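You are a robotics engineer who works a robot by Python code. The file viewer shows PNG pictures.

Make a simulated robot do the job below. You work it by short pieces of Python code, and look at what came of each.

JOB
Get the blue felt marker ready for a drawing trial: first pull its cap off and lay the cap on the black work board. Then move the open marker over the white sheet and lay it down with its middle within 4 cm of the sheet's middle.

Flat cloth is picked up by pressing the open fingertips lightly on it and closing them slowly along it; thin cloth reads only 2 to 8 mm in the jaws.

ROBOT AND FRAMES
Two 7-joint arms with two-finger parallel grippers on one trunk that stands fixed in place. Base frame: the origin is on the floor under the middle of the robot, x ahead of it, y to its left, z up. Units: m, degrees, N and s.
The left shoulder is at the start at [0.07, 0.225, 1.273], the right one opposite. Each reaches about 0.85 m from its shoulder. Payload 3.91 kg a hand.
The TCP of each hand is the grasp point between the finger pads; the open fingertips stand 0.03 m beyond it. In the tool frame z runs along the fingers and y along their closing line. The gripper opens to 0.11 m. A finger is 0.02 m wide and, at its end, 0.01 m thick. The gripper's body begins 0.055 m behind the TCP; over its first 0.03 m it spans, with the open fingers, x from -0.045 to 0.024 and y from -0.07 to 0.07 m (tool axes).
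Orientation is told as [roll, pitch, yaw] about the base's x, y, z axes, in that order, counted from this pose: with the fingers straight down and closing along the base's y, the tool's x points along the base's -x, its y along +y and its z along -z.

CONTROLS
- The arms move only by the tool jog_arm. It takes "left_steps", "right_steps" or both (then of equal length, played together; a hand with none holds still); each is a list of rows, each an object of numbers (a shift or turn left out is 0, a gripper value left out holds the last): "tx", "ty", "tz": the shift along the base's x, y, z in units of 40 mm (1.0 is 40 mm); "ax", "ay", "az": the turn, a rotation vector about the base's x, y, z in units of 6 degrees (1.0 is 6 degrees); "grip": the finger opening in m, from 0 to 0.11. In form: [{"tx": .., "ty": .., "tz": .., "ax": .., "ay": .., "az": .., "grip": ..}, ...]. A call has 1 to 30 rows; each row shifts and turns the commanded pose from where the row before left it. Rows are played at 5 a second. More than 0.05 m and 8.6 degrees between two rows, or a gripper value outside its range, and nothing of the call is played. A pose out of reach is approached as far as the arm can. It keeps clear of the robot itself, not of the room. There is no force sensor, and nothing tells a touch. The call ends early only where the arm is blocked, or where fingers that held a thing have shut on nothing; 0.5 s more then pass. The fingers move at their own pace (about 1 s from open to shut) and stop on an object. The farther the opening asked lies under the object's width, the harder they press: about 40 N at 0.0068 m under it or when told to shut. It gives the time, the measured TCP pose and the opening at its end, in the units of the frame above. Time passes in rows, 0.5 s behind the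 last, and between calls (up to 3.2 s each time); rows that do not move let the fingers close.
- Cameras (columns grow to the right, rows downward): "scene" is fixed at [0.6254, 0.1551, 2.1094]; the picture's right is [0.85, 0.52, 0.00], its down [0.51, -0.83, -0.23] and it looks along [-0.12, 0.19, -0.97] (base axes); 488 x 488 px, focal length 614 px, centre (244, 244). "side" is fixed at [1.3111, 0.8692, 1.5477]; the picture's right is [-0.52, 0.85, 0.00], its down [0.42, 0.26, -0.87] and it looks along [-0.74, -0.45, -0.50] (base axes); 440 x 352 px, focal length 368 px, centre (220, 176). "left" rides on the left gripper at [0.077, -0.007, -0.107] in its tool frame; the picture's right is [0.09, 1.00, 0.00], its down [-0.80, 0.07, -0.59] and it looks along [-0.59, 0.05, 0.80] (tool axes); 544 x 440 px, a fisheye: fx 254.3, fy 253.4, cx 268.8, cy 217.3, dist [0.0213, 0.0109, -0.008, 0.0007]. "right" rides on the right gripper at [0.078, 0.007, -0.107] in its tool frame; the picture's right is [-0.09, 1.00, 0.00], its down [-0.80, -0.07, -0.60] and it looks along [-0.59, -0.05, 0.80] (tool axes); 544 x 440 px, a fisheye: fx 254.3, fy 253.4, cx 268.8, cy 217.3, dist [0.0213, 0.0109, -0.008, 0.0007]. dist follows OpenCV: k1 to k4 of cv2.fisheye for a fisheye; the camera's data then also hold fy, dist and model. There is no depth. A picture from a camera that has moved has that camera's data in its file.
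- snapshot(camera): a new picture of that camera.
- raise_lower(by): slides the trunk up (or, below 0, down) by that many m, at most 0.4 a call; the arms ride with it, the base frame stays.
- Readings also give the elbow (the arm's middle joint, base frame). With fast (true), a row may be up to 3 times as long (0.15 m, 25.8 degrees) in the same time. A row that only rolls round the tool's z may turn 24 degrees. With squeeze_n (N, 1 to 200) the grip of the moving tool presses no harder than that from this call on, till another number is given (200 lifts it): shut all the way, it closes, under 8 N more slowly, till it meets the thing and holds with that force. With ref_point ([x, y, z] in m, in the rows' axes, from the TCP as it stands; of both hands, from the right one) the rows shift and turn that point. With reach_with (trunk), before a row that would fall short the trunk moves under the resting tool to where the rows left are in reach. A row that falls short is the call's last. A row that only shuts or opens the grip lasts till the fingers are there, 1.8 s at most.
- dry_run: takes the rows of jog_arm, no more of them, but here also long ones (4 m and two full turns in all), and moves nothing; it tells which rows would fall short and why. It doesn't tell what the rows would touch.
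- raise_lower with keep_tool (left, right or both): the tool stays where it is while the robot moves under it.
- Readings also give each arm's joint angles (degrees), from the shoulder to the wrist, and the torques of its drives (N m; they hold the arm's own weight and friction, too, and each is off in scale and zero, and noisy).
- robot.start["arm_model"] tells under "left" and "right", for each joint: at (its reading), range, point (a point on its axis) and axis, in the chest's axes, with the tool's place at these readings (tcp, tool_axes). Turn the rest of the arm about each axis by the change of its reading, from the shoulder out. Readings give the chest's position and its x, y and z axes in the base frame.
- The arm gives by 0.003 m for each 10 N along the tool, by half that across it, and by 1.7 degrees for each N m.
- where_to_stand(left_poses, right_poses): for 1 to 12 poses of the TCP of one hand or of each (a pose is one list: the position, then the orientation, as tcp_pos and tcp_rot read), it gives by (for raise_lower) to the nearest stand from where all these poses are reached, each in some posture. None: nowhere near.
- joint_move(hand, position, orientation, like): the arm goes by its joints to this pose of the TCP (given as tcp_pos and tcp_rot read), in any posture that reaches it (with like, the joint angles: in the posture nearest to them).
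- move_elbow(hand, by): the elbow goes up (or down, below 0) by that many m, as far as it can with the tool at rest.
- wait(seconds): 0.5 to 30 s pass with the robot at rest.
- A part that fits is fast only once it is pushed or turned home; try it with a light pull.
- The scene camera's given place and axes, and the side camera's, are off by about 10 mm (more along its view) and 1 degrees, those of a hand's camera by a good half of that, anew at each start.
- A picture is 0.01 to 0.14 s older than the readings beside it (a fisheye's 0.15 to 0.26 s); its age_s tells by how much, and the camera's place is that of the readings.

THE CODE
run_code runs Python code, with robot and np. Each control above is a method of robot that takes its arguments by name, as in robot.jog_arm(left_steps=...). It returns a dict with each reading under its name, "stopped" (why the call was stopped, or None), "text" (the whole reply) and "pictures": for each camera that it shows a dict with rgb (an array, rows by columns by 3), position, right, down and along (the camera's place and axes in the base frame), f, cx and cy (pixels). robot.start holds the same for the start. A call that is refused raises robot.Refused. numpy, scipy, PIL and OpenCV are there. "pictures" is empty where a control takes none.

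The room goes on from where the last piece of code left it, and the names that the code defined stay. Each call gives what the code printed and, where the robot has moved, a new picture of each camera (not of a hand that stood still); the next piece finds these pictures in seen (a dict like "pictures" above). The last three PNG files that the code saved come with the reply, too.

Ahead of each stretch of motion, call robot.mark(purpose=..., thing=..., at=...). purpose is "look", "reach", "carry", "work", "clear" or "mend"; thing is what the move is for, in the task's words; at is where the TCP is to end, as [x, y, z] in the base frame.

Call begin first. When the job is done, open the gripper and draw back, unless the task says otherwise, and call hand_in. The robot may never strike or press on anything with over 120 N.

Request:
begin()

```text
The code runs in /workdir/runs/start0.
time_s: 0.0
left_tcp_pos: [0.3886, 0.427, 1.063]
left_tcp_rot: [0.0, 0.0, 0.0]
left_gripper_width: 0.1099
left_joint angles: [-10.4, 112.5, 5.9, 112.8, -76.2, 18.2, 118.2]
left_joint torques: [9.57, 12.6, 7.37, -1.58, 0.16, 0.17, 0.0]
left_elbow: [0.1106, 0.5007, 1.3826]
right_tcp_pos: [0.5494, -0.3463, 1.1436]
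right_tcp_rot: [0.0, 0.1, 0.1]
right_gripper_width: 0.1101
right_joint angles: [-40.6, 146.2, 28.9, 81.9, -68.0, 42.4, 124.6]
right_joint torques: [14.78, 5.59, 5.15, -5.79, -0.05, -0.03, 0.04]
right_elbow: [0.2504, -0.3836, 1.4549]
trunk travel left (down, up): [-0.768, 0.172]
chest position: [0.0047, -0.0003, 1.2724]
chest axes: [[1.0, 0.0, -0.0037], [0.0, 1.0, -0.0006], [0.0037, 0.0006, 1.0]]
at 0 s; pictures: scene, right, left, side
```

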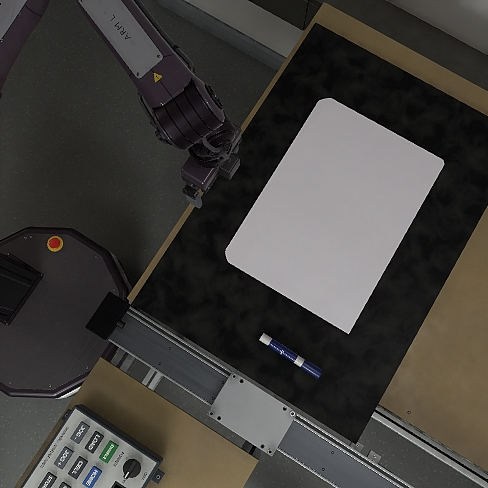

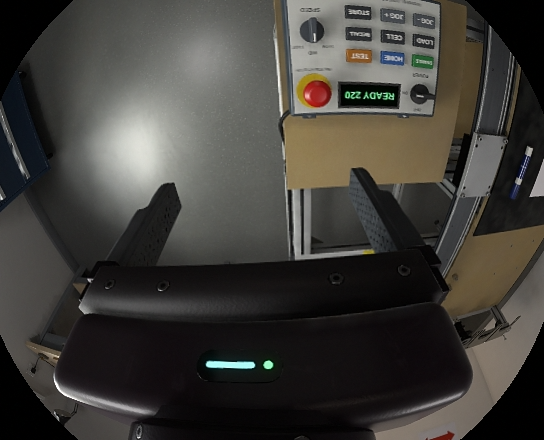

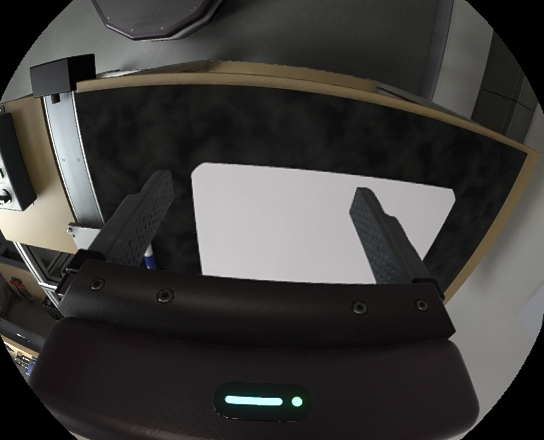

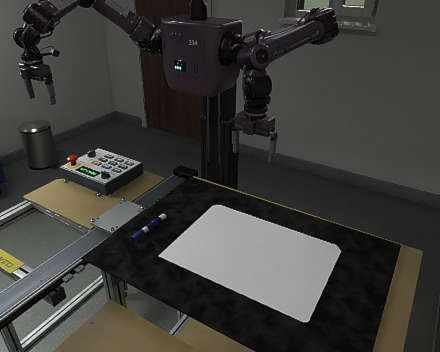

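```python
from PIL import Image
import cv2, json
S=robot.start
print(S.keys())
print(S['arm_model'])
for k,p in S['pictures'].items():
    print(k,{a:(b if a!='rgb' else b.shape) for a,b in p.items()})
def crop(p,box,s,name):
    im=Image.fromarray(p['rgb'] if isinstance(p,dict) else p).crop(box)
    im=im.resize((im.width*s,im.height*s),Image.BICUBIC); im.save(name)
P0=S['pictures']
crop(P0['scene'],(245,320,335,390),10,'a.png')
crop(P0['side'],(120,200,180,250),14,'b.png')
crop(P0['right'],(494,135,544,215),10,'c.png')
```

```text
dict_keys(['stopped', 'text', 'time_s', 'left_tcp_pos', 'left_tcp_rot', 'left_gripper_width', 'left_joint angles', 'left_joint torques', 'left_elbow', 'right_tcp_pos', 'right_tcp_rot', 'right_gripper_width', 'right_joint angles', 'right_joint torques', 'right_elbow', 'trunk travel left (down, up)', 'chest position', 'chest axes', 'pictures', 'arm_model'])
{'left': {'at': [-10.37, 112.52, 5.93, 112.77, -76.19, 18.22, 118.23], 'range': [[-66.0, 170.0], [-23.0, 147.0], [-147.0, 147.0], [2.0, 144.0], [-84.0, 84.0], [-115.0, 115.0], [-172.0, 172.0]], 'point': [[0.0653, 0.1542, 0.0005], [0.0653, 0.2242, 0.0006], [0.0714, 0.3073, 0.0346], [0.1055, 0.5005, 0.1122], [0.3687, 0.405, 0.0555], [0.3803, 0.4257, -0.0157], [0.3806, 0.4258, -0.0707]], 'axis': [[0.0, -1.0, -0.0006], [0.9843, 0.0001, -0.1764], [-0.0676, -0.9235, -0.3775], [-0.0603, 0.3815, -0.9224], [-0.4477, -0.8363, -0.3166], [-0.8807, 0.4736, -0.0054], [-0.0067, -0.0011, 1.0]], 'slides': [False, False, False, False, False, False, False], 'tcp': [0.3815, 0.4259, -0.2057], 'tool_axes': [[-1.0, 0.0007, -0.0067], [0.0007, 1.0, 0.0011], [0.0067, 0.0011, -1.0]]}, 'right': {'at': [-40.61, 146.17, 28.86, 81.88, -68.05, 42.44, 124.55], 'range': [[-66.0, 170.0], [-23.0, 147.0], [-147.0, 147.0], [2.0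, 144.0], [-84.0, 84.0], [-115.0, 115.0], [-172.0, 172.0]], 'point': [[0.0653, -0.1558, 0.0003], [0.0653, -0.2258, 0.0003], [0.1138, -0.2759, 0.0572], [0.2436, -0.3849, 0.1827], [0.5109, -0.3063, 0.1194], [0.54, -0.3479, 0.0642], [0.5403, -0.3479, 0.0092]], 'axis': [[0.0, -1.0, -0.0006], [-0.7615, -0.0004, 0.6482], [0.5384, -0.5571, 0.6322], [-0.0516, 0.7271, 0.6846], [0.4142, -0.6082, 0.6771], [0.8235, 0.5673, 0.0057], [0.0065, 0.0007, -1.0]], 'slides': [False, False, False, False, False, False, False], 'tcp': [0.5412, -0.3478, -0.1258], 'tool_axes': [[-1.0, -0.0001, -0.0065], [-0.0001, 1.0, 0.0007], [0.0065, 0.0007, -1.0]]}}
scene {'position': array([0.6254, 0.1551, 2.1094]), 'right': array([0.8526, 0.5225, 0.    ]), 'down': array([ 0.5087, -0.8301, -0.2286]), 'along': array([-0.1195,  0.1949, -0.9735]), 'f': 613.9, 'cx': 244.0, 'cy': 244.0, 'age_s': 0.123, 'rgb': (488, 488, 3)}
right {'position': array([ 0.473 , -0.3397,  1.2516]), 'right': array([ 0.0882,  0.9961, -0.0013]), 'down': array([ 0.8028, -0.0702,  0.592 ]), 'along': array([ 0.5895, -0.0533, -0.8059]), 'f': 254.3, 'cx': 268.8, 'cy': 217.3, 'fy': 253.4, 'dist': array([ 0.0213,  0.0109, -0.008 ,  0.0007]), 'model': 'fisheye', 'age_s': 0.248, 'rgb': (440, 544, 3)}
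left {'position': array([0.3112, 0.4199, 1.1693]), 'right': array([-8.740e-02,  9.962e-01,  2.000e-04]), 'down': array([0.8021, 0.0703, 0.5931]), 'along': array([ 0.5907,  0.052 , -0.8051]), 'f': 254.3, 'cx': 268.8, 'cy': 217.3, 'fy': 253.4, 'dist': array([ 0.0213,  0.0109, -0.008 ,  0.0007]), 'model': 'fisheye', 'age_s': 0.195, 'rgb': (440, 544, 3)}
side {'position': array([1.3111, 0.8692, 1.5477]), 'right': array([-0.5238,  0.8518,  0.    ]), 'down': array([ 0.4236,  0.2604, -0.8676]), 'along': array([-0.7391, -0.4544, -0.4972]), 'f': 368.1, 'cx': 220.0, 'cy': 176.0, 'age_s': 0.118, 'rgb': (352, 440, 3)}
at 0 s; pictures: a.png, b.png, c.png
```

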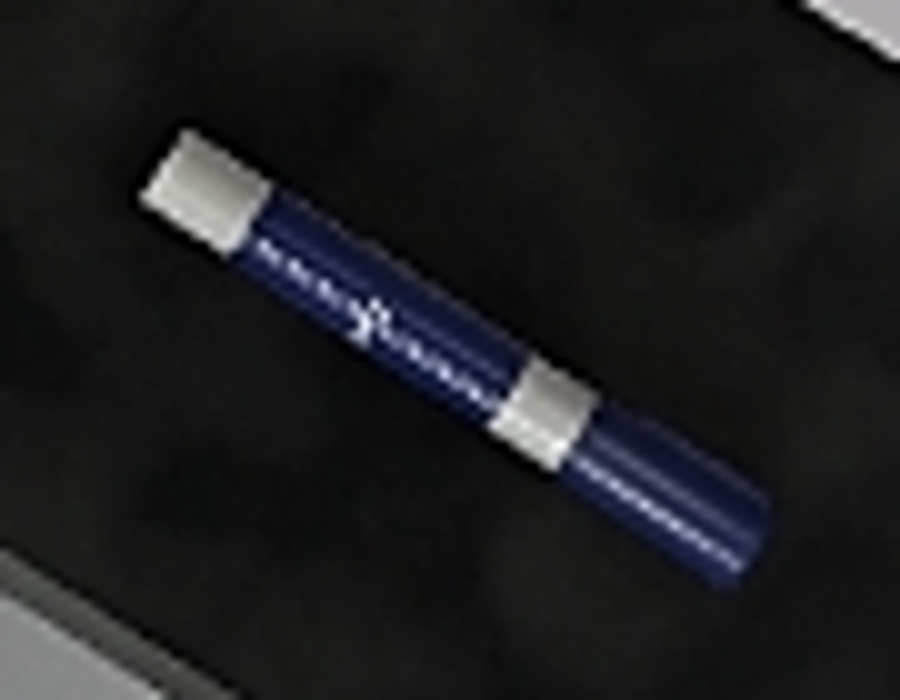

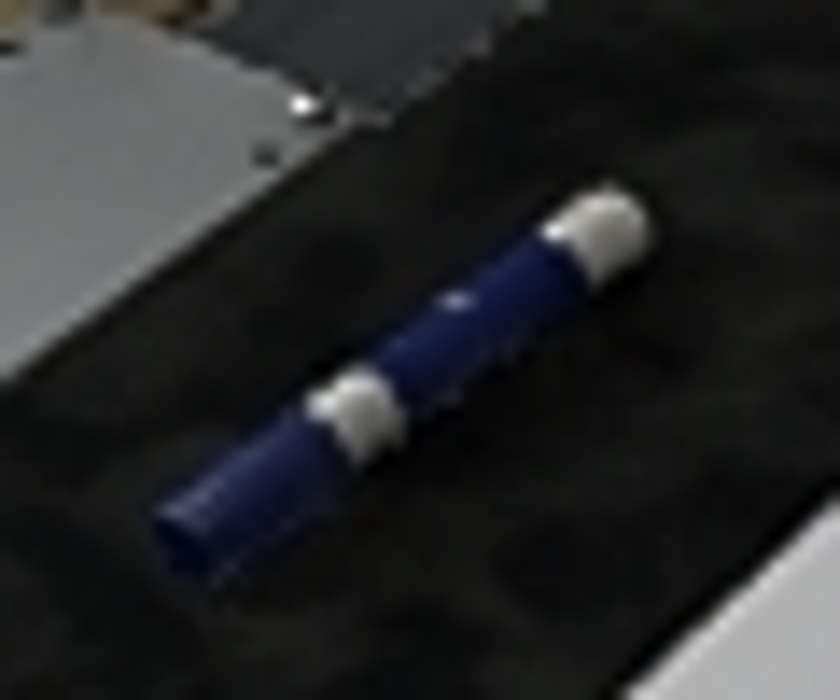

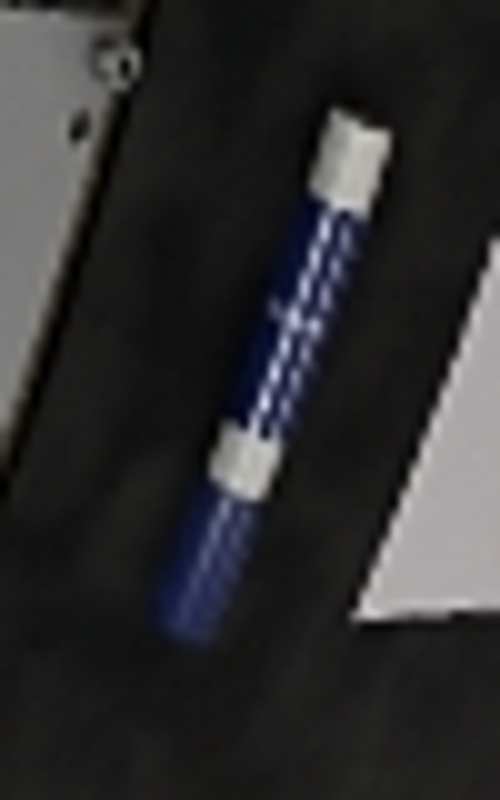

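```python
def ray(p,u,v):
    if p.get('model')=='fisheye':
        K=np.array([[p['f'],0,p['cx']],[0,p['fy'],p['cy']],[0,0,1.]])
        xd=(u-p['cx'])/p['f']; yd=(v-p['cy'])/p['fy']; td=np.hypot(xd,yd); k=p['dist']; t=td
        for _ in range(30):
            t-= (t*(1+k[0]*t**2+k[1]*t**4+k[2]*t**6+k[3]*t**8)-td)/(1+3*k[0]*t**2+5*k[1]*t**4+7*k[2]*t**6+9*k[3]*t**8)
        c=np.array([np.sin(t)*xd/td,np.sin(t)*yd/td,np.cos(t)])
    else:
        c=np.array([(u-p['cx'])/p['f'],(v-p['cy'])/p['f'],1.])
    d=c[0]*p['right']+c[1]*p['down']+c[2]*p['along']
    return np.array(p['position']),d/np.linalg.norm(d)
def proj(p,X):
    r=np.array(X)-p['position']; c=np.array([r@p['right'],r@p['down'],r@p['along']])
    if p.get('model')=='fisheye':
        k=p['dist']; rr=np.hypot(c[0],c[1]); t=np.arctan2(rr,c[2]); td=t*(1+k[0]*t**2+k[1]*t**4+k[2]*t**6+k[3]*t**8)
        return np.array([p['cx']+p['f']*td*c[0]/rr,p['cy']+p['fy']*td*c[1]/rr])
    return np.array([p['cx']+p['f']*c[0]/c[2],p['cy']+p['f']*c[1]/c[2]])
def tri(rays):
    A=np.zeros((3,3));b=np.zeros(3)
    for o,d in rays:
        M=np.eye(3)-np.outer(d,d);A+=M;b+=M@o
    X=np.linalg.solve(A,b)
    return X,[round(float(np.linalg.norm(np.cross(X-o,d))),4) for o,d in rays]
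def onz(p,u,v,z):
    o,d=ray(p,u,v); return o+d*(z-o[2])/d[2]
np.set_printoptions(precision=4,suppress=True)
crop(P0['scene'],(0,0,488,488),3,'a.png')
crop(P0['side'],(0,0,440,352),3,'b.png')
crop(P0['left'],(0,0,544,440),3,'c.png')
pts={'tail':dict(scene=(245+20.5-.5,320+19-.5),side=(120+600/14-.5,200+235/14-.5),right=(494+35.2-.5,135+16.2-.5)),
'ring':dict(scene=(245+54.3-.5,320+41.3-.5),side=(120+355/14-.5,200+412/14-.5),right=(494+24.5-.5,135+46-.5)),
'end':dict(scene=(245+75.3-.5,320+54.8-.5),side=(120+183/14-.5,200+548/14-.5),right=(494+18.3-.5,135+62.5-.5))}
for k,v in pts.items():
    print(k,tri([ray(P0[c],*uv) for c,uv in v.items()]))
```

```text
tail (array([0.6167, 0.2449, 0.8716]), [0.0156, 0.011, 0.0092])
ring (array([0.6952, 0.2423, 0.8728]), [0.0152, 0.0106, 0.01])
end (array([0.7438, 0.2419, 0.8721]), [0.0148, 0.0111, 0.0081])
at 0 s; pictures: a.png, b.png, c.png
```

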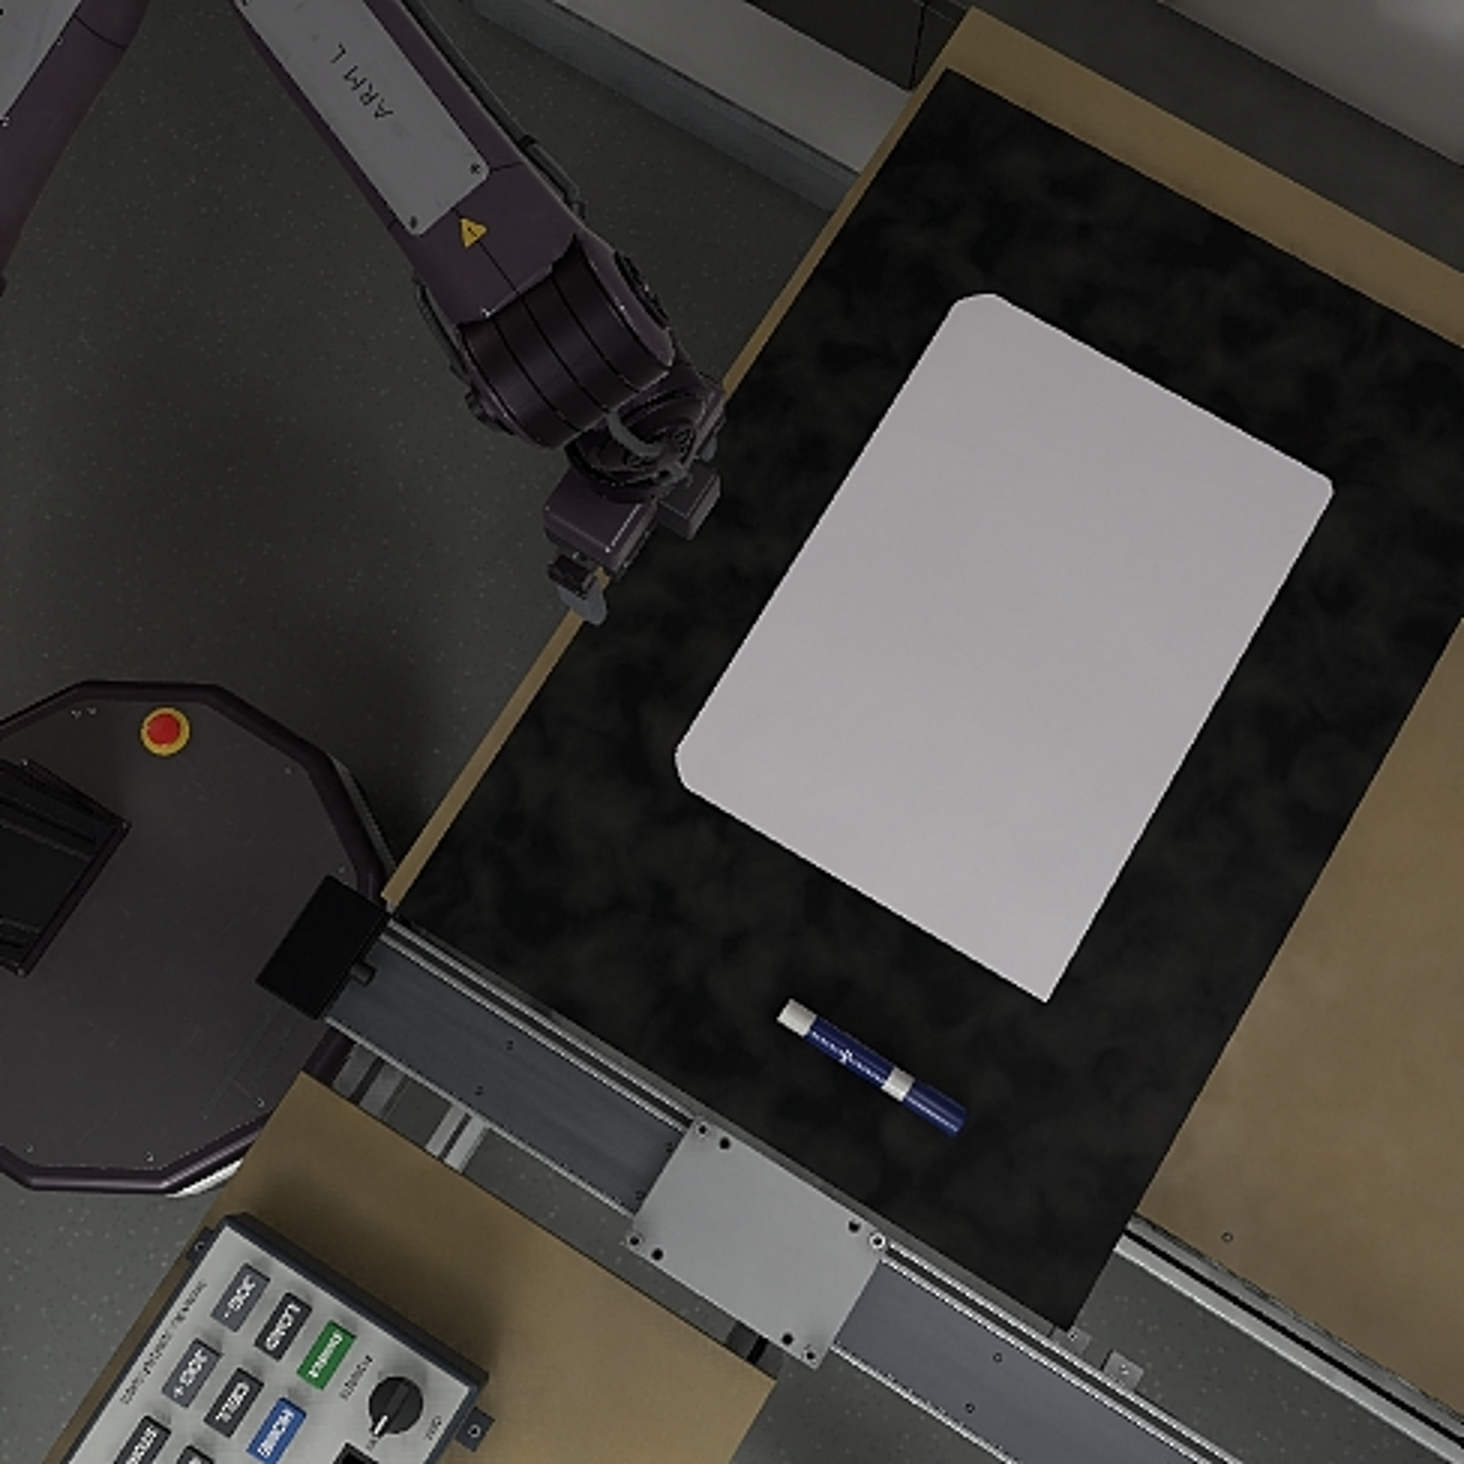

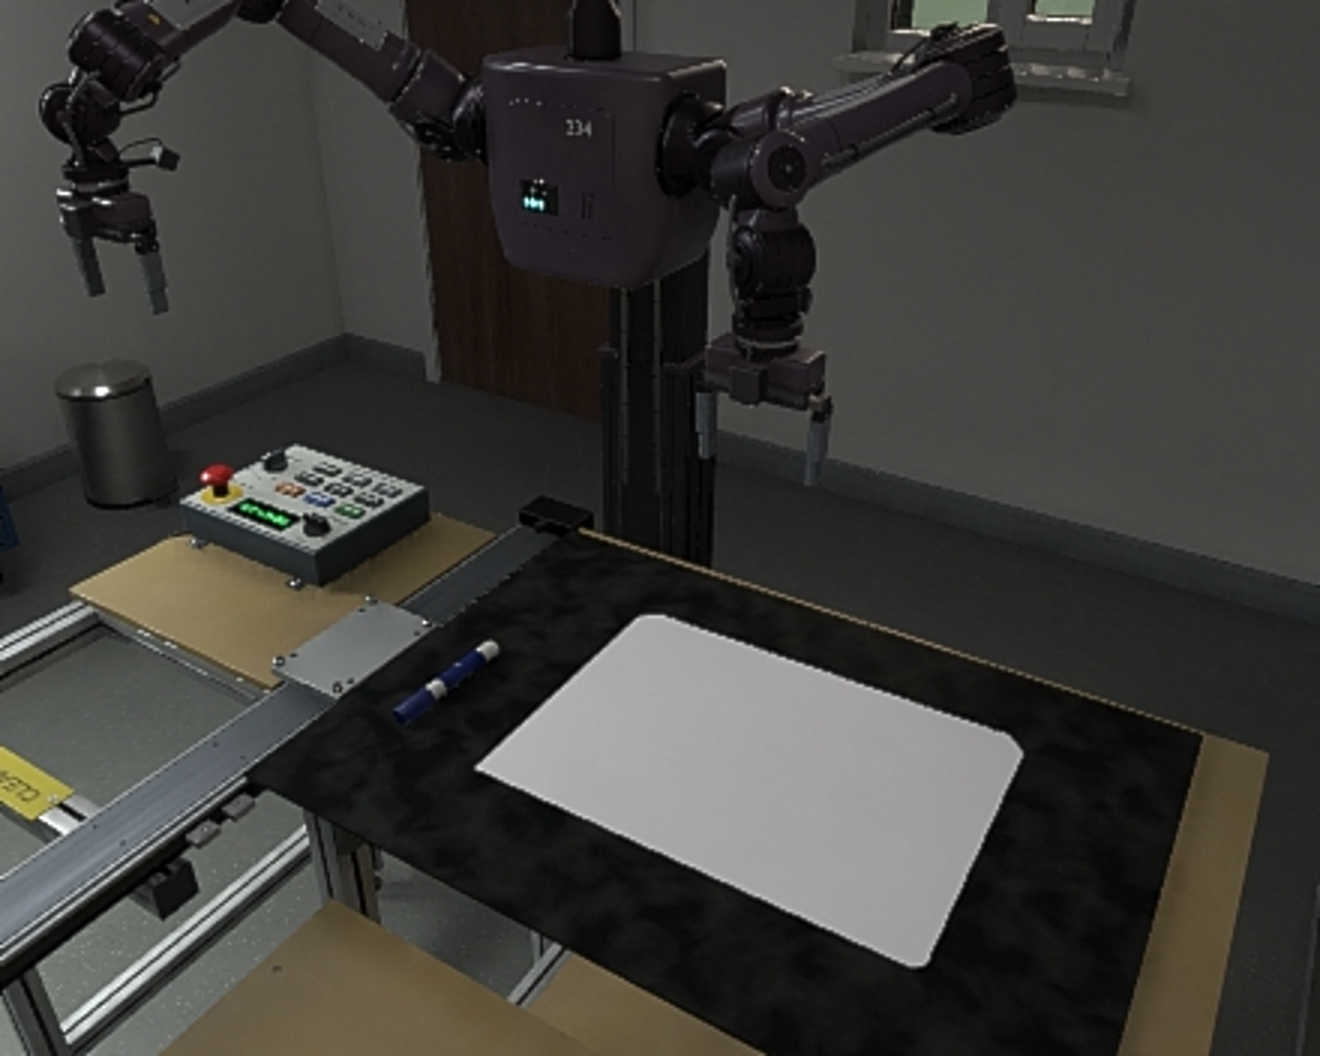

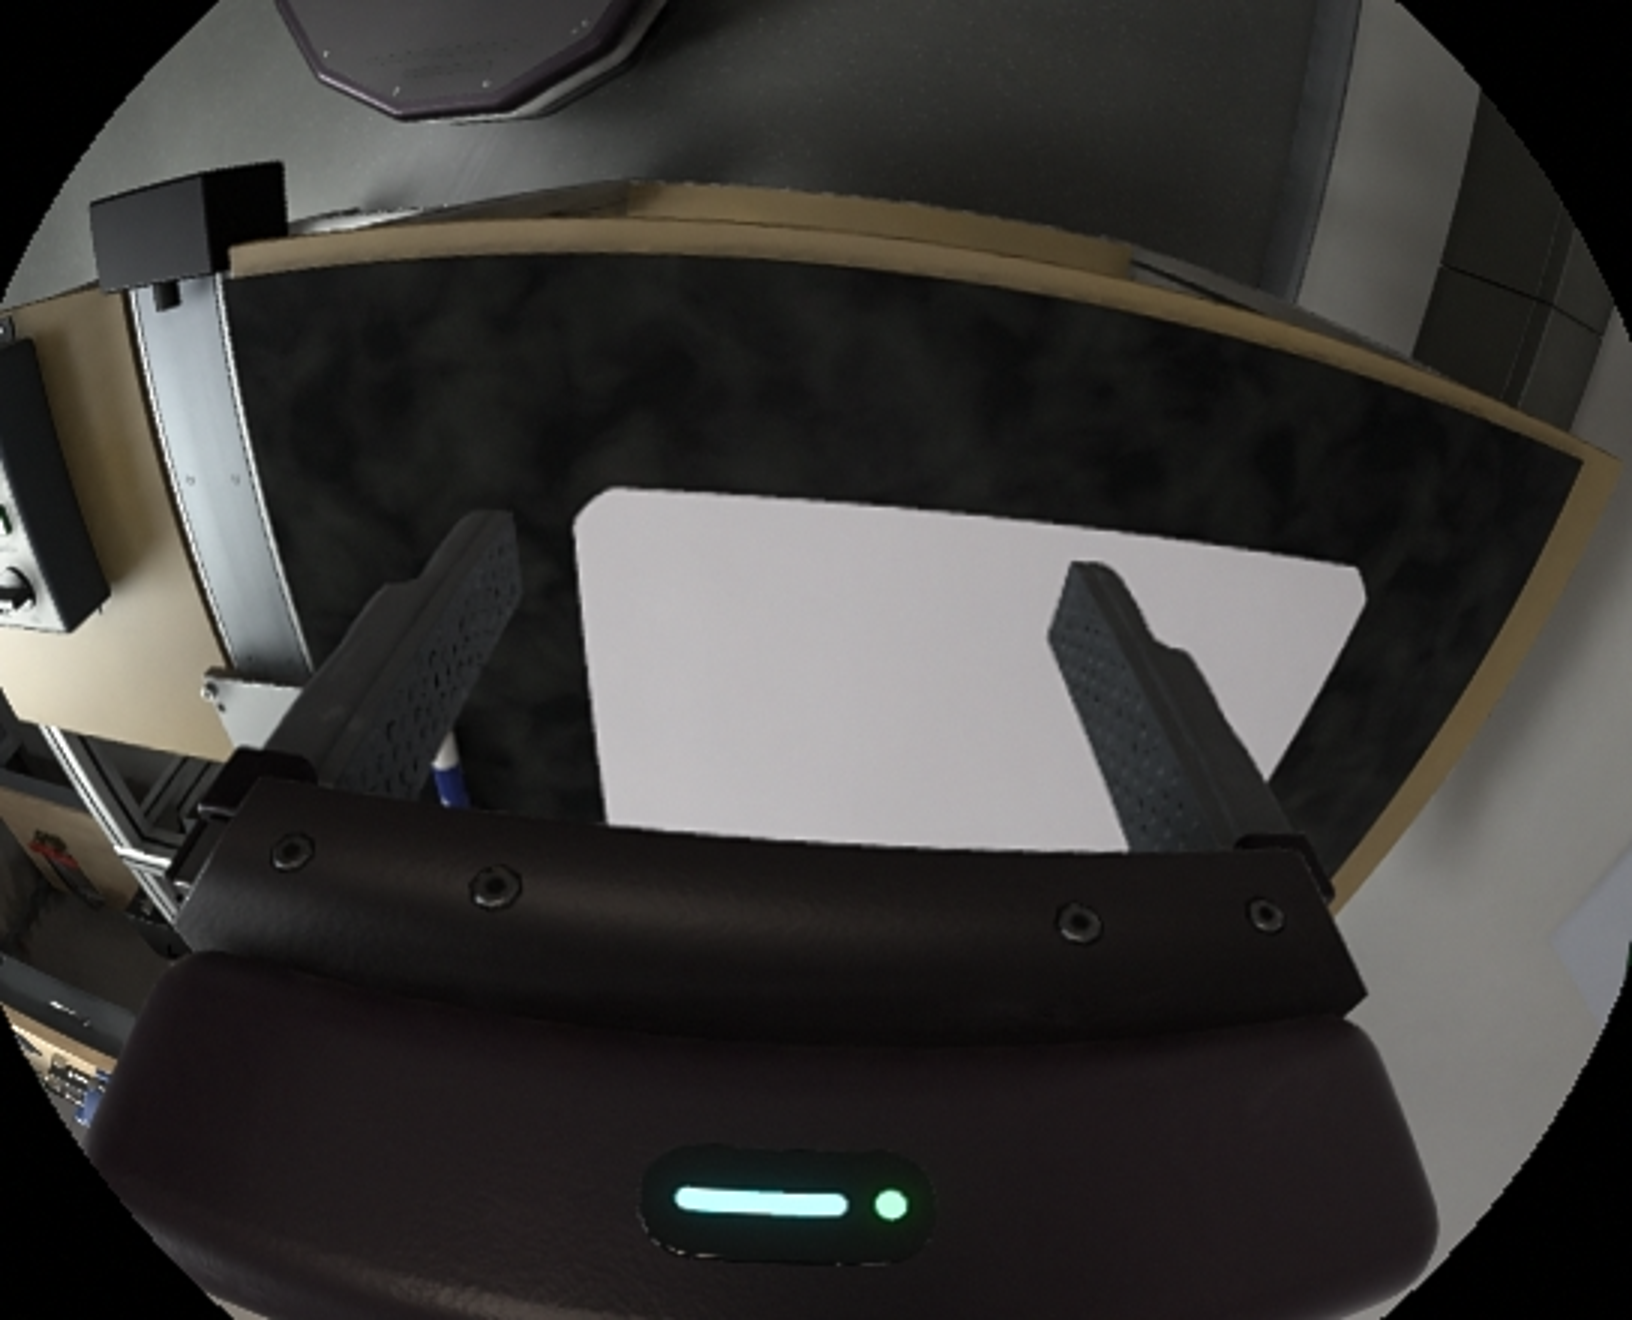

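```python
def bright(rgb,g=0.6): return (255*(rgb/255.)**g).astype(np.uint8)
crop(bright(P0['right']['rgb']),(270,0,544,260),5,'a.png')
crop(bright(P0['side']['rgb']),(0,40,290,280),5,'b.png')
crop(bright(P0['scene']['rgb']),(30,170,400,488),4,'c.png')
```

```text
at 0 s; pictures: a.png, b.png, c.png
```

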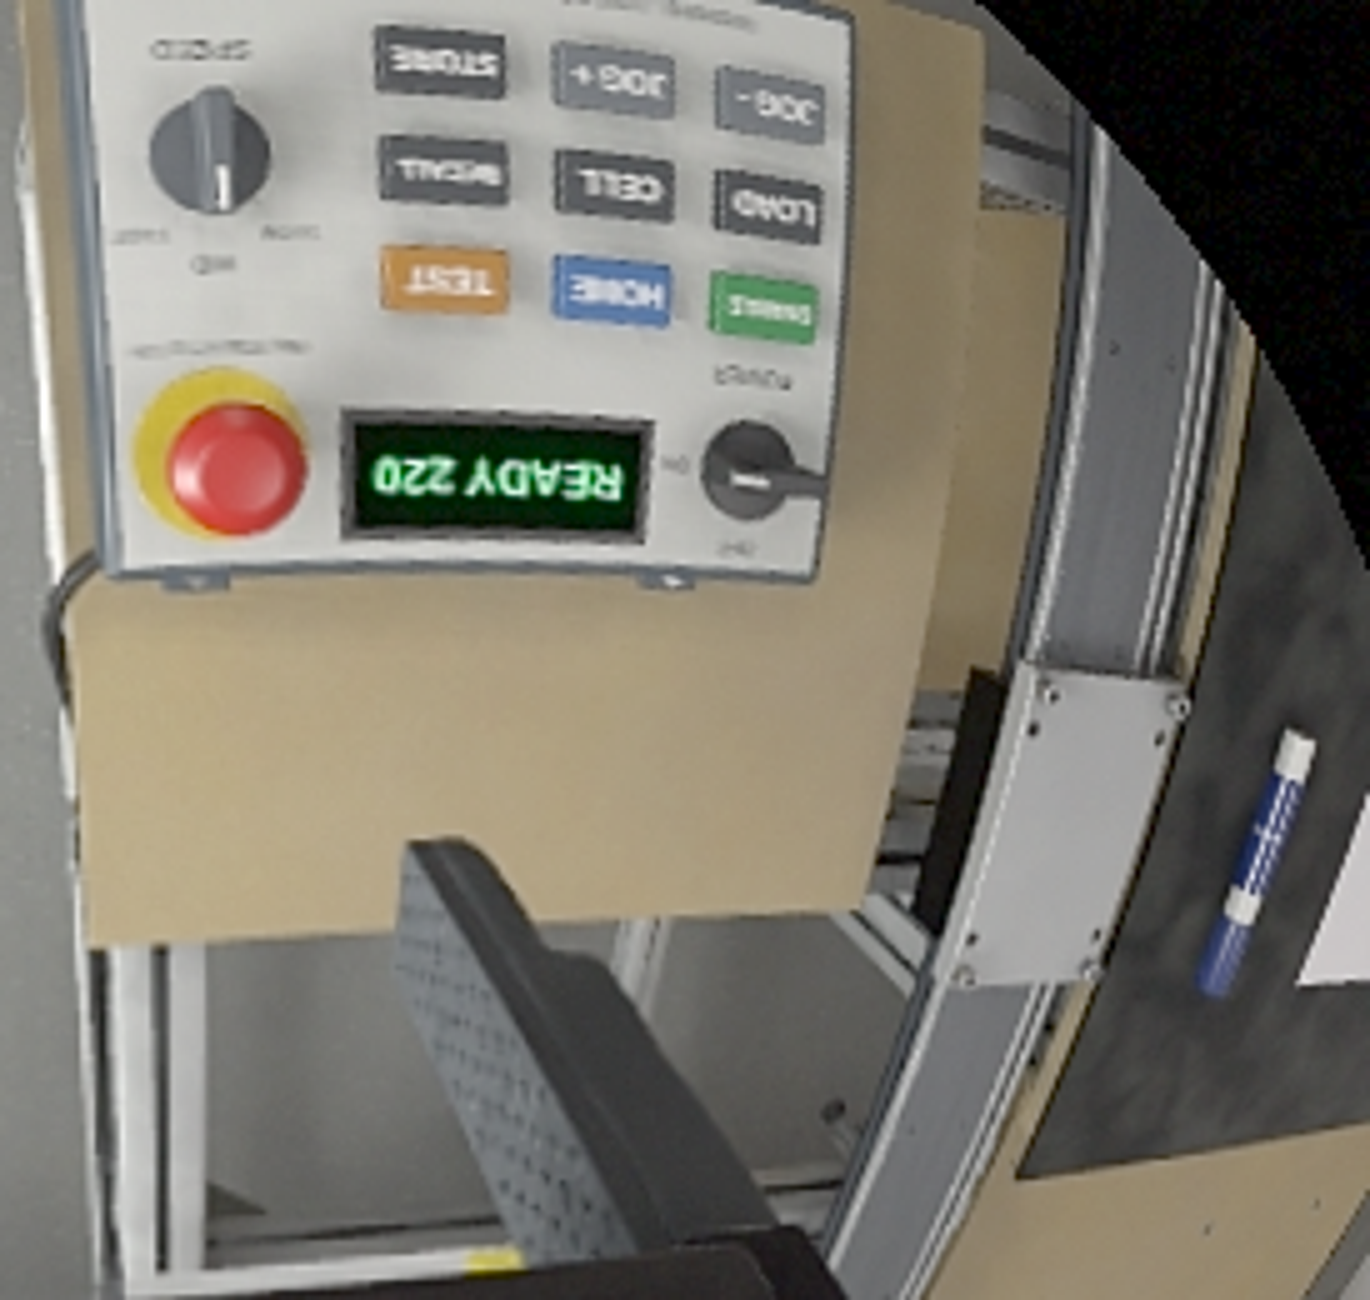

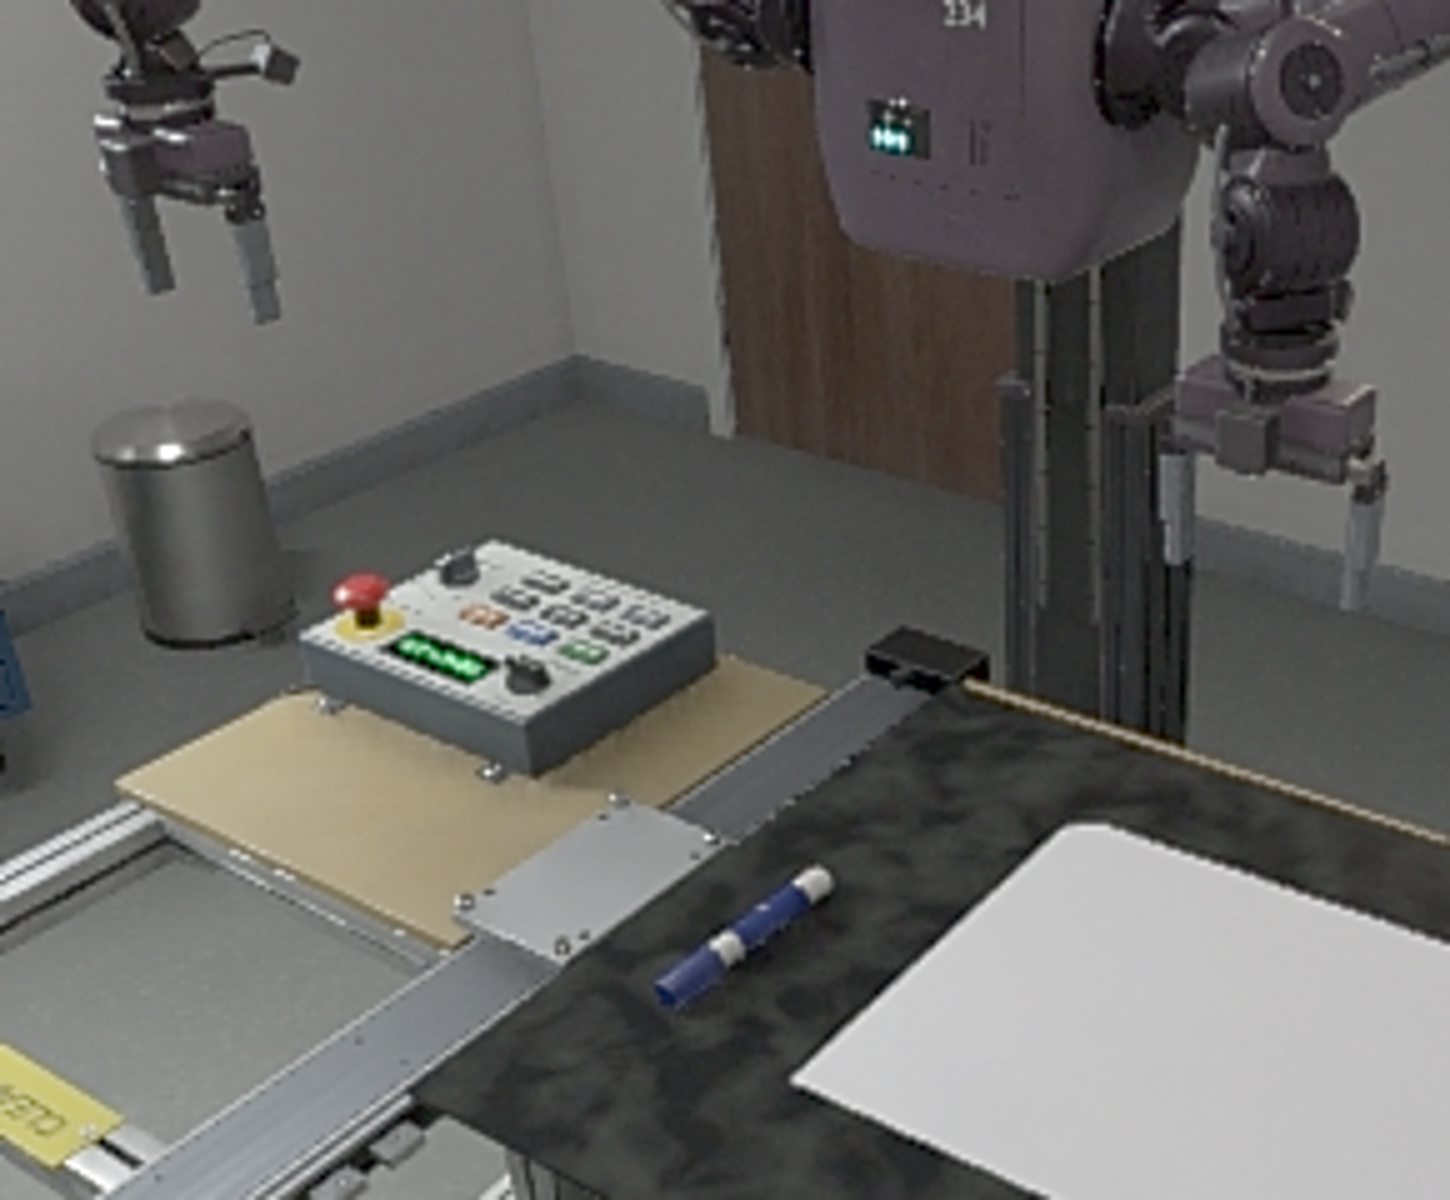

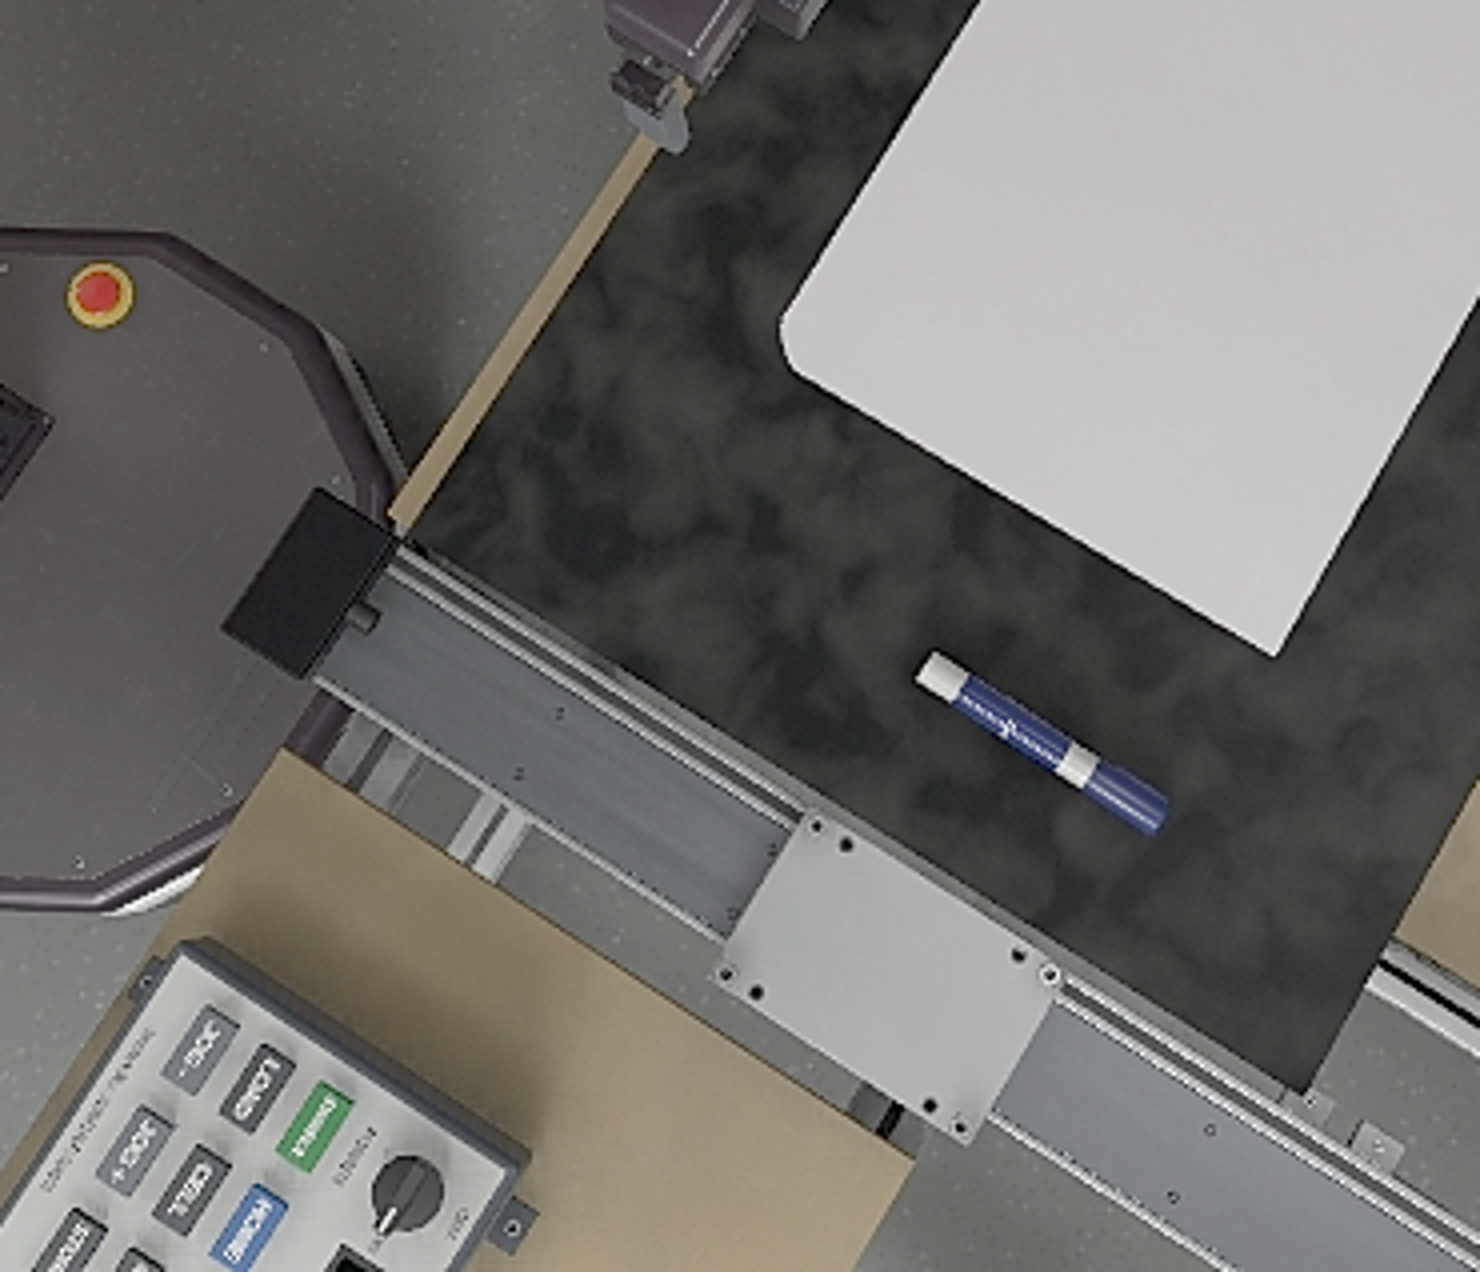

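```python
from scipy.spatial.transform import Rotation as Ro
from scipy.optimize import least_squares
R0=np.diag([-1.,1,-1])
def toolR(rpy): return Ro.from_euler('xyz',rpy,degrees=True).as_matrix()@R0
def rpy_of(R): return Ro.from_matrix(R@R0.T).as_euler('xyz',degrees=True)
for h in ['left','right']:
    p=np.array(S[h+'_tcp_pos']);R=toolR(S[h+'_tcp_rot'])
    for y in (-.055,.055):
        for x in (.01,-.01):
            X=p+R@np.array([x,y,.03]); print(h,x,y,proj(P0[h],X),proj(P0['side'],X),proj(P0['scene'],X))
print(np.array([[513,513],[521,592],[1073,563],[1048,637]])/3-.5)
a=np.hstack([bright(P0['left']['rgb'])[155:235,135:195],bright(P0['left']['rgb'])[155:235,330:390]])
b=np.hstack([bright(P0['right']['rgb'])[155:235,135:195],bright(P0['right']['rgb'])[155:235,330:390]])
crop(np.vstack([a,b]),(0,0,120,160),8,'a.png')
```

```text
left 0.01 -0.055 [180.641  167.9269] [240.4092 151.5058] [190.7647 211.3592]
left -0.01 -0.055 [183.4727 195.6486] [237.3351 153.8897] [200.0205 216.8798]
left 0.01 0.055 [357.7826 181.7791] [272.0849 159.8189] [222.6864 162.8473]
left -0.01 0.055 [349.8424 207.8081] [269.2951 162.4216] [231.8349 168.1621]
right 0.01 -0.055 [181.2513 179.4341] [ 36.9508 100.1094] [-12.5006 699.0534]
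right -0.01 -0.055 [189.1022 205.4537] [ 32.0936 101.6008] [ -1.1332 707.4573]
right 0.01 0.055 [357.3867 165.3694] [ 56.2891 105.2337] [ 33.0793 625.2511]
right -0.01 0.055 [354.6716 193.0689] [ 51.4657 106.8405] [ 44.293  633.2577]
[[170.5    170.5   ]
 [173.1667 196.8333]
 [357.1667 187.1667]
 [348.8333 211.8333]]
at 0 s; pictures: a.png
```

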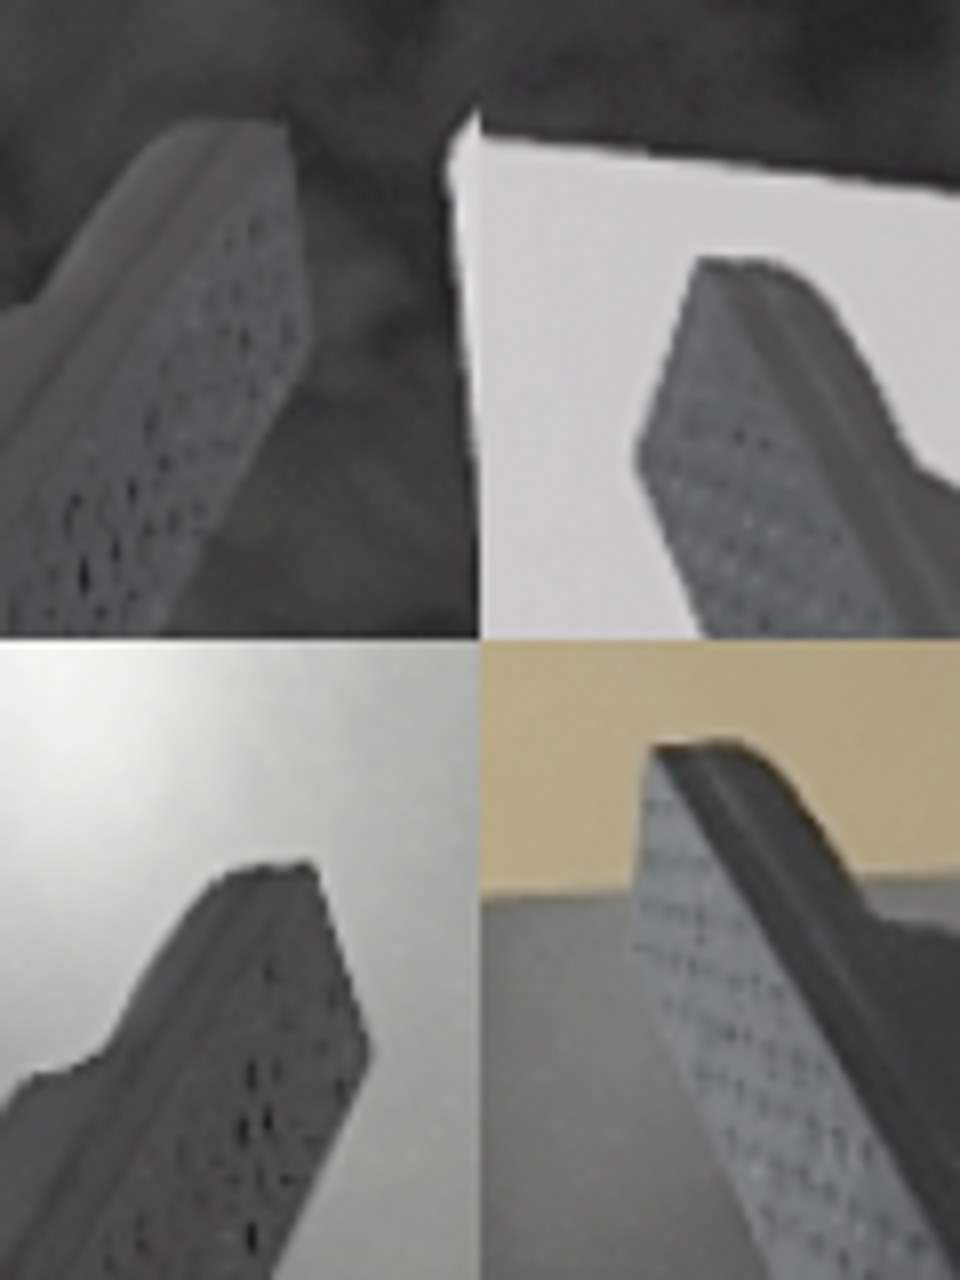

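```python
CAMS=['scene','side','left','right']
def corr(p,e):
    q=dict(p); B=np.array([p['right'],p['down'],p['along']]).T
    q['position']=np.array(p['position'])+B@e[:3]
    B2=B@Ro.from_rotvec(e[3:]).as_matrix()
    q['right'],q['down'],q['along']=B2.T
    return q
OBS=[]  # (cam, pic, name, uv, sigma)
def ob(cam,pic,name,x,y,x0=0,y0=0,s=1,sig=0.6): OBS.append((cam,pic,name,np.array([x0+x/s-.5,y0+y/s-.5]),sig))
sc=lambda n,x,y,sig=.6:ob('scene',P0['scene'],n,x,y,30,170,4,sig)
sc3=lambda n,x,y,sig=.6:ob('scene',P0['scene'],n,x,y,0,0,3,sig)
sd=lambda n,x,y,sig=.6:ob('side',P0['side'],n,x,y,0,40,5,sig)
sd3=lambda n,x,y,sig=.6:ob('side',P0['side'],n,x,y,0,0,3,sig)
rt=lambda n,x,y,sig=.6:ob('right',P0['right'],n,x,y,270,0,5,sig)
lf=lambda n,x,y,sig=.7:ob('left',P0['left'],n,x,y,0,0,3,sig)
sc('sheetFR',1275,658);sd('sheetFR',790,1081);rt('sheetFR',1297,986)
sc('boardFR',1305,1095,1);sd('boardFR',410,1092,1);rt('boardFR',1018,1178,1)
sc3('boardNL',947,68);sd3('boardNL',1202,735);lf('boardNL',1583,461)
sc3('tabNL',973,6);sd3('tabNL',1269,753);lf('tabNL',1622,459,1.2)
sc('tabNR',388,514);lf('tabNR',231,246)
sc('s1',726,974);sd('s1',617,799);rt('s1',1049,692);lf('s1',210,689)
sc('s2',817,825);sd('s2',711,837);rt('s2',1178,707)
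sc('s3',1050,974);sd('s3',562,945);rt('s3',1090,970)
sc('s4',960,1127);sd('s4',464,902);rt('s4',964,975)
sc('h1',756,993);sd('h1',604,816);rt('h1',1033,729);lf('h1',221,708)
sc('h2',846,845);sd('h2',695,855);rt('h2',1160,738)
sc('h3',1018,955);sd('h3',585,936);rt('h3',1096,934)
sc('h4',930,1105);sd('h4',490,892);rt('h4',972,940)
sc('r1',519,774);rt('r1',1114,348);lf('r1',190,481)
sc('r2',560,713);rt('r2',1171,364);lf('r2',236,479)
sc('shelfFL',914,1161);rt('shelfFL',862,907)
sc('shelfNL',284,749);rt('shelfNL',984,32,1)
sd('shelfFR',115,783);rt('shelfFR',88,948)
sc('green',314,1127);sd('green',584,650);rt('green',765,308)
sc('blue',250,1231);sd('blue',531,631);rt('blue',615,292)
sd('estop',361,584,1);rt('estop',238,468,1)
sc('blk1',222,628);sd('blk1',904,626,1);lf('blk1',90,204)
sc('blk2',317,487);sd('blk2',988,653,1);lf('blk2',203,174)
sc('blk3',301,680);sd('blk3',866,652,1);lf('blk3',100,293)
for k,v in pts.items():
    for c,uv in v.items(): OBS.append((c,P0[c],k,np.array(uv),0.8))
# known points: (cam,pic,X func,uv,sig)
KN=[]
def tipX(h,st,sx,sy,g,off=0): return np.array(st[h+'_tcp_pos'])+toolR(st[h+'_tcp_rot'])@np.array([sx*g[0],sy*(st[h+'_gripper_width']/2+g[1]+off),g[2]])
for h,L in [('left',[(135+288/8,155+122/8),(135+311/8,155+350/8),(330+218/8,155+258/8),(330+156/8,155+460/8)]),('right',[(135+314/8,155+222/8),(135+373/8,155+412/8),(330+171/8,155+104/8),(330+152/8,155+315/8)])]:
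    for (sx,sy),uv in zip([(1,-1),(-1,-1),(1,1),(-1,1)],L):
        KN.append((h,P0[h],(h,S,sx,sy,0),np.array(uv)-.5,0.7))
for h,sy,x,y in [('right',-1,161,292),('right',1,267,321),('left',-1,1178,562),('left',1,1353,608)]:
    KN.append(('side',P0['side'],(h,S,0,sy,.004),np.array([x/5-.5,40+y/5-.5]),0.8))
KN.append(('scene',P0['scene'],('left',S,-1,-1,.003),np.array([30+680/4-.5,170+150/4-.5]),1.2))
FLAT=['sheetFR','boardFR','boardNL']
def BA(verbose=True):
    global E,PT,G
    names=sorted({o[2] for o in OBS})
    X0=[tri([ray(o[1],*o[3]) for o in OBS if o[2]==n])[0] for n in names]
    x0=np.r_[np.zeros(24),[.0095,0,.03],np.ravel(X0)]
    sg=np.r_[[.007,.007,.015,.012,.012,.012]*2,[.004,.004,.006,.007,.007,.007]*2]
    def f(x,show=False):
        e=dict(zip(CAMS,x[:24].reshape(4,6)));g=x[24:27];X=dict(zip(names,x[27:].reshape(-1,3)))
        r=[x[:24]/sg,(g-[.0095,0,.03])/[.001,.0007,.001]]
        cache={}
        def C(c,p):
            if id(p) not in cache: cache[id(p)]=corr(p,e[c])
            return cache[id(p)]
        for c,p,n,uv,s in OBS:
            d=proj(C(c,p),X[n])-uv; r.append(d/s)
            if show and np.linalg.norm(d)>1.3: print('res',c,n,d)
        for c,p,(h,st,sx,sy,off),uv,s in KN:
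            d=proj(C(c,p),tipX(h,st,sx,sy,g,off))-uv; r.append(d/s)
            if show and np.linalg.norm(d)>1.3: print('res',c,h,sx,sy,d)
        z=np.array([X[n][2] for n in FLAT]); r.append((z-z.mean())/.001)
        return np.concatenate(r)
    s=least_squares(f,x0,loss='soft_l1',f_scale=2,x_scale=0.01)
    f(s.x,True); sd_=np.sqrt(np.diag(np.linalg.inv(s.jac.T@s.jac)))
    E=dict(zip(CAMS,s.x[:24].reshape(4,6)));G=s.x[24:27];PT=dict(zip(names,s.x[27:].reshape(-1,3)))
    print(s.cost,G)
    for c in CAMS: print(c,E[c][:3],np.degrees(E[c][3:]))
    for n,q in zip(names,sd_[27:].reshape(-1,3)): print(n,PT[n],q)
BA()
```

```text
res scene left -1 -1 [ 1.2653 -0.9365]
16.354536033694757 [0.0096 0.0013 0.0298]
scene [0.0023 0.0009 0.0236] [-1.049  -0.3969 -0.3557]
side [ 0.0013 -0.     -0.0029] [-0.1854  0.3165 -0.4243]
left [ 0.0031 -0.0027  0.0047] [-0.0778  0.2323 -0.494 ]
right [ 0.0049 -0.0007 -0.0025] [-0.0533  0.0179 -0.0486]
blk1 [0.2996 0.0717 0.8585] [0.0014 0.0017 0.0025]
blk2 [0.3    0.1548 0.8597] [0.0013 0.0016 0.0025]
blk3 [0.3471 0.0712 0.8593] [0.0013 0.0017 0.0024]
blue [ 0.475  -0.1514  0.8696] [0.0013 0.0012 0.0023]
boardFR [0.8658 0.1642 0.8587] [0.0022 0.0022 0.0023]
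boardNL [0.3475 0.891  0.8591] [0.0019 0.0031 0.0022]
end [0.7421 0.2378 0.8697] [0.0018 0.0019 0.0027]
estop [ 0.5274 -0.2744  0.8994] [0.0018 0.0015 0.0043]
green [ 0.4743 -0.0973  0.8686] [0.0013 0.0013 0.0022]
h1 [0.6187 0.0643 0.8585] [0.0014 0.0014 0.002 ]
h2 [0.6189 0.1463 0.8582] [0.0014 0.0015 0.0022]
h3 [0.7169 0.1464 0.8573] [0.0016 0.0016 0.0023]
h4 [0.7172 0.0648 0.858 ] [0.0016 0.0015 0.0022]
r1 [0.4628 0.0892 0.8405] [0.0013 0.0014 0.0021]
r2 [0.4628 0.1251 0.8398] [0.0013 0.0014 0.002 ]
ring [0.694  0.2381 0.8705] [0.0017 0.0019 0.0027]
s1 [0.6016 0.0642 0.8616] [0.0014 0.0014 0.002 ]
s2 [0.6022 0.1468 0.8631] [0.0014 0.0015 0.0022]
s3 [0.7342 0.1468 0.8616] [0.0016 0.0016 0.0023]
s4 [0.7343 0.0639 0.8607] [0.0016 0.0015 0.0022]
sheetFR [0.7512 0.3356 0.8593] [0.0017 0.0017 0.0022]
shelfFL [0.7273 0.0347 0.8115] [0.0018 0.0016 0.0029]
shelfFR [ 0.7284 -0.321   0.8109] [0.0021 0.0015 0.0028]
shelfNL [0.3495 0.0346 0.8131] [0.0017 0.0016 0.0036]
tabNL [0.336  0.9486 0.8538] [0.0023 0.0034 0.0029]
tabNR [0.3364 0.1624 0.8533] [0.0013 0.0016 0.0026]
tail [0.616  0.2403 0.8696] [0.0017 0.0018 0.0026]
at 0 s; pictures: none, as the robot has not moved
```

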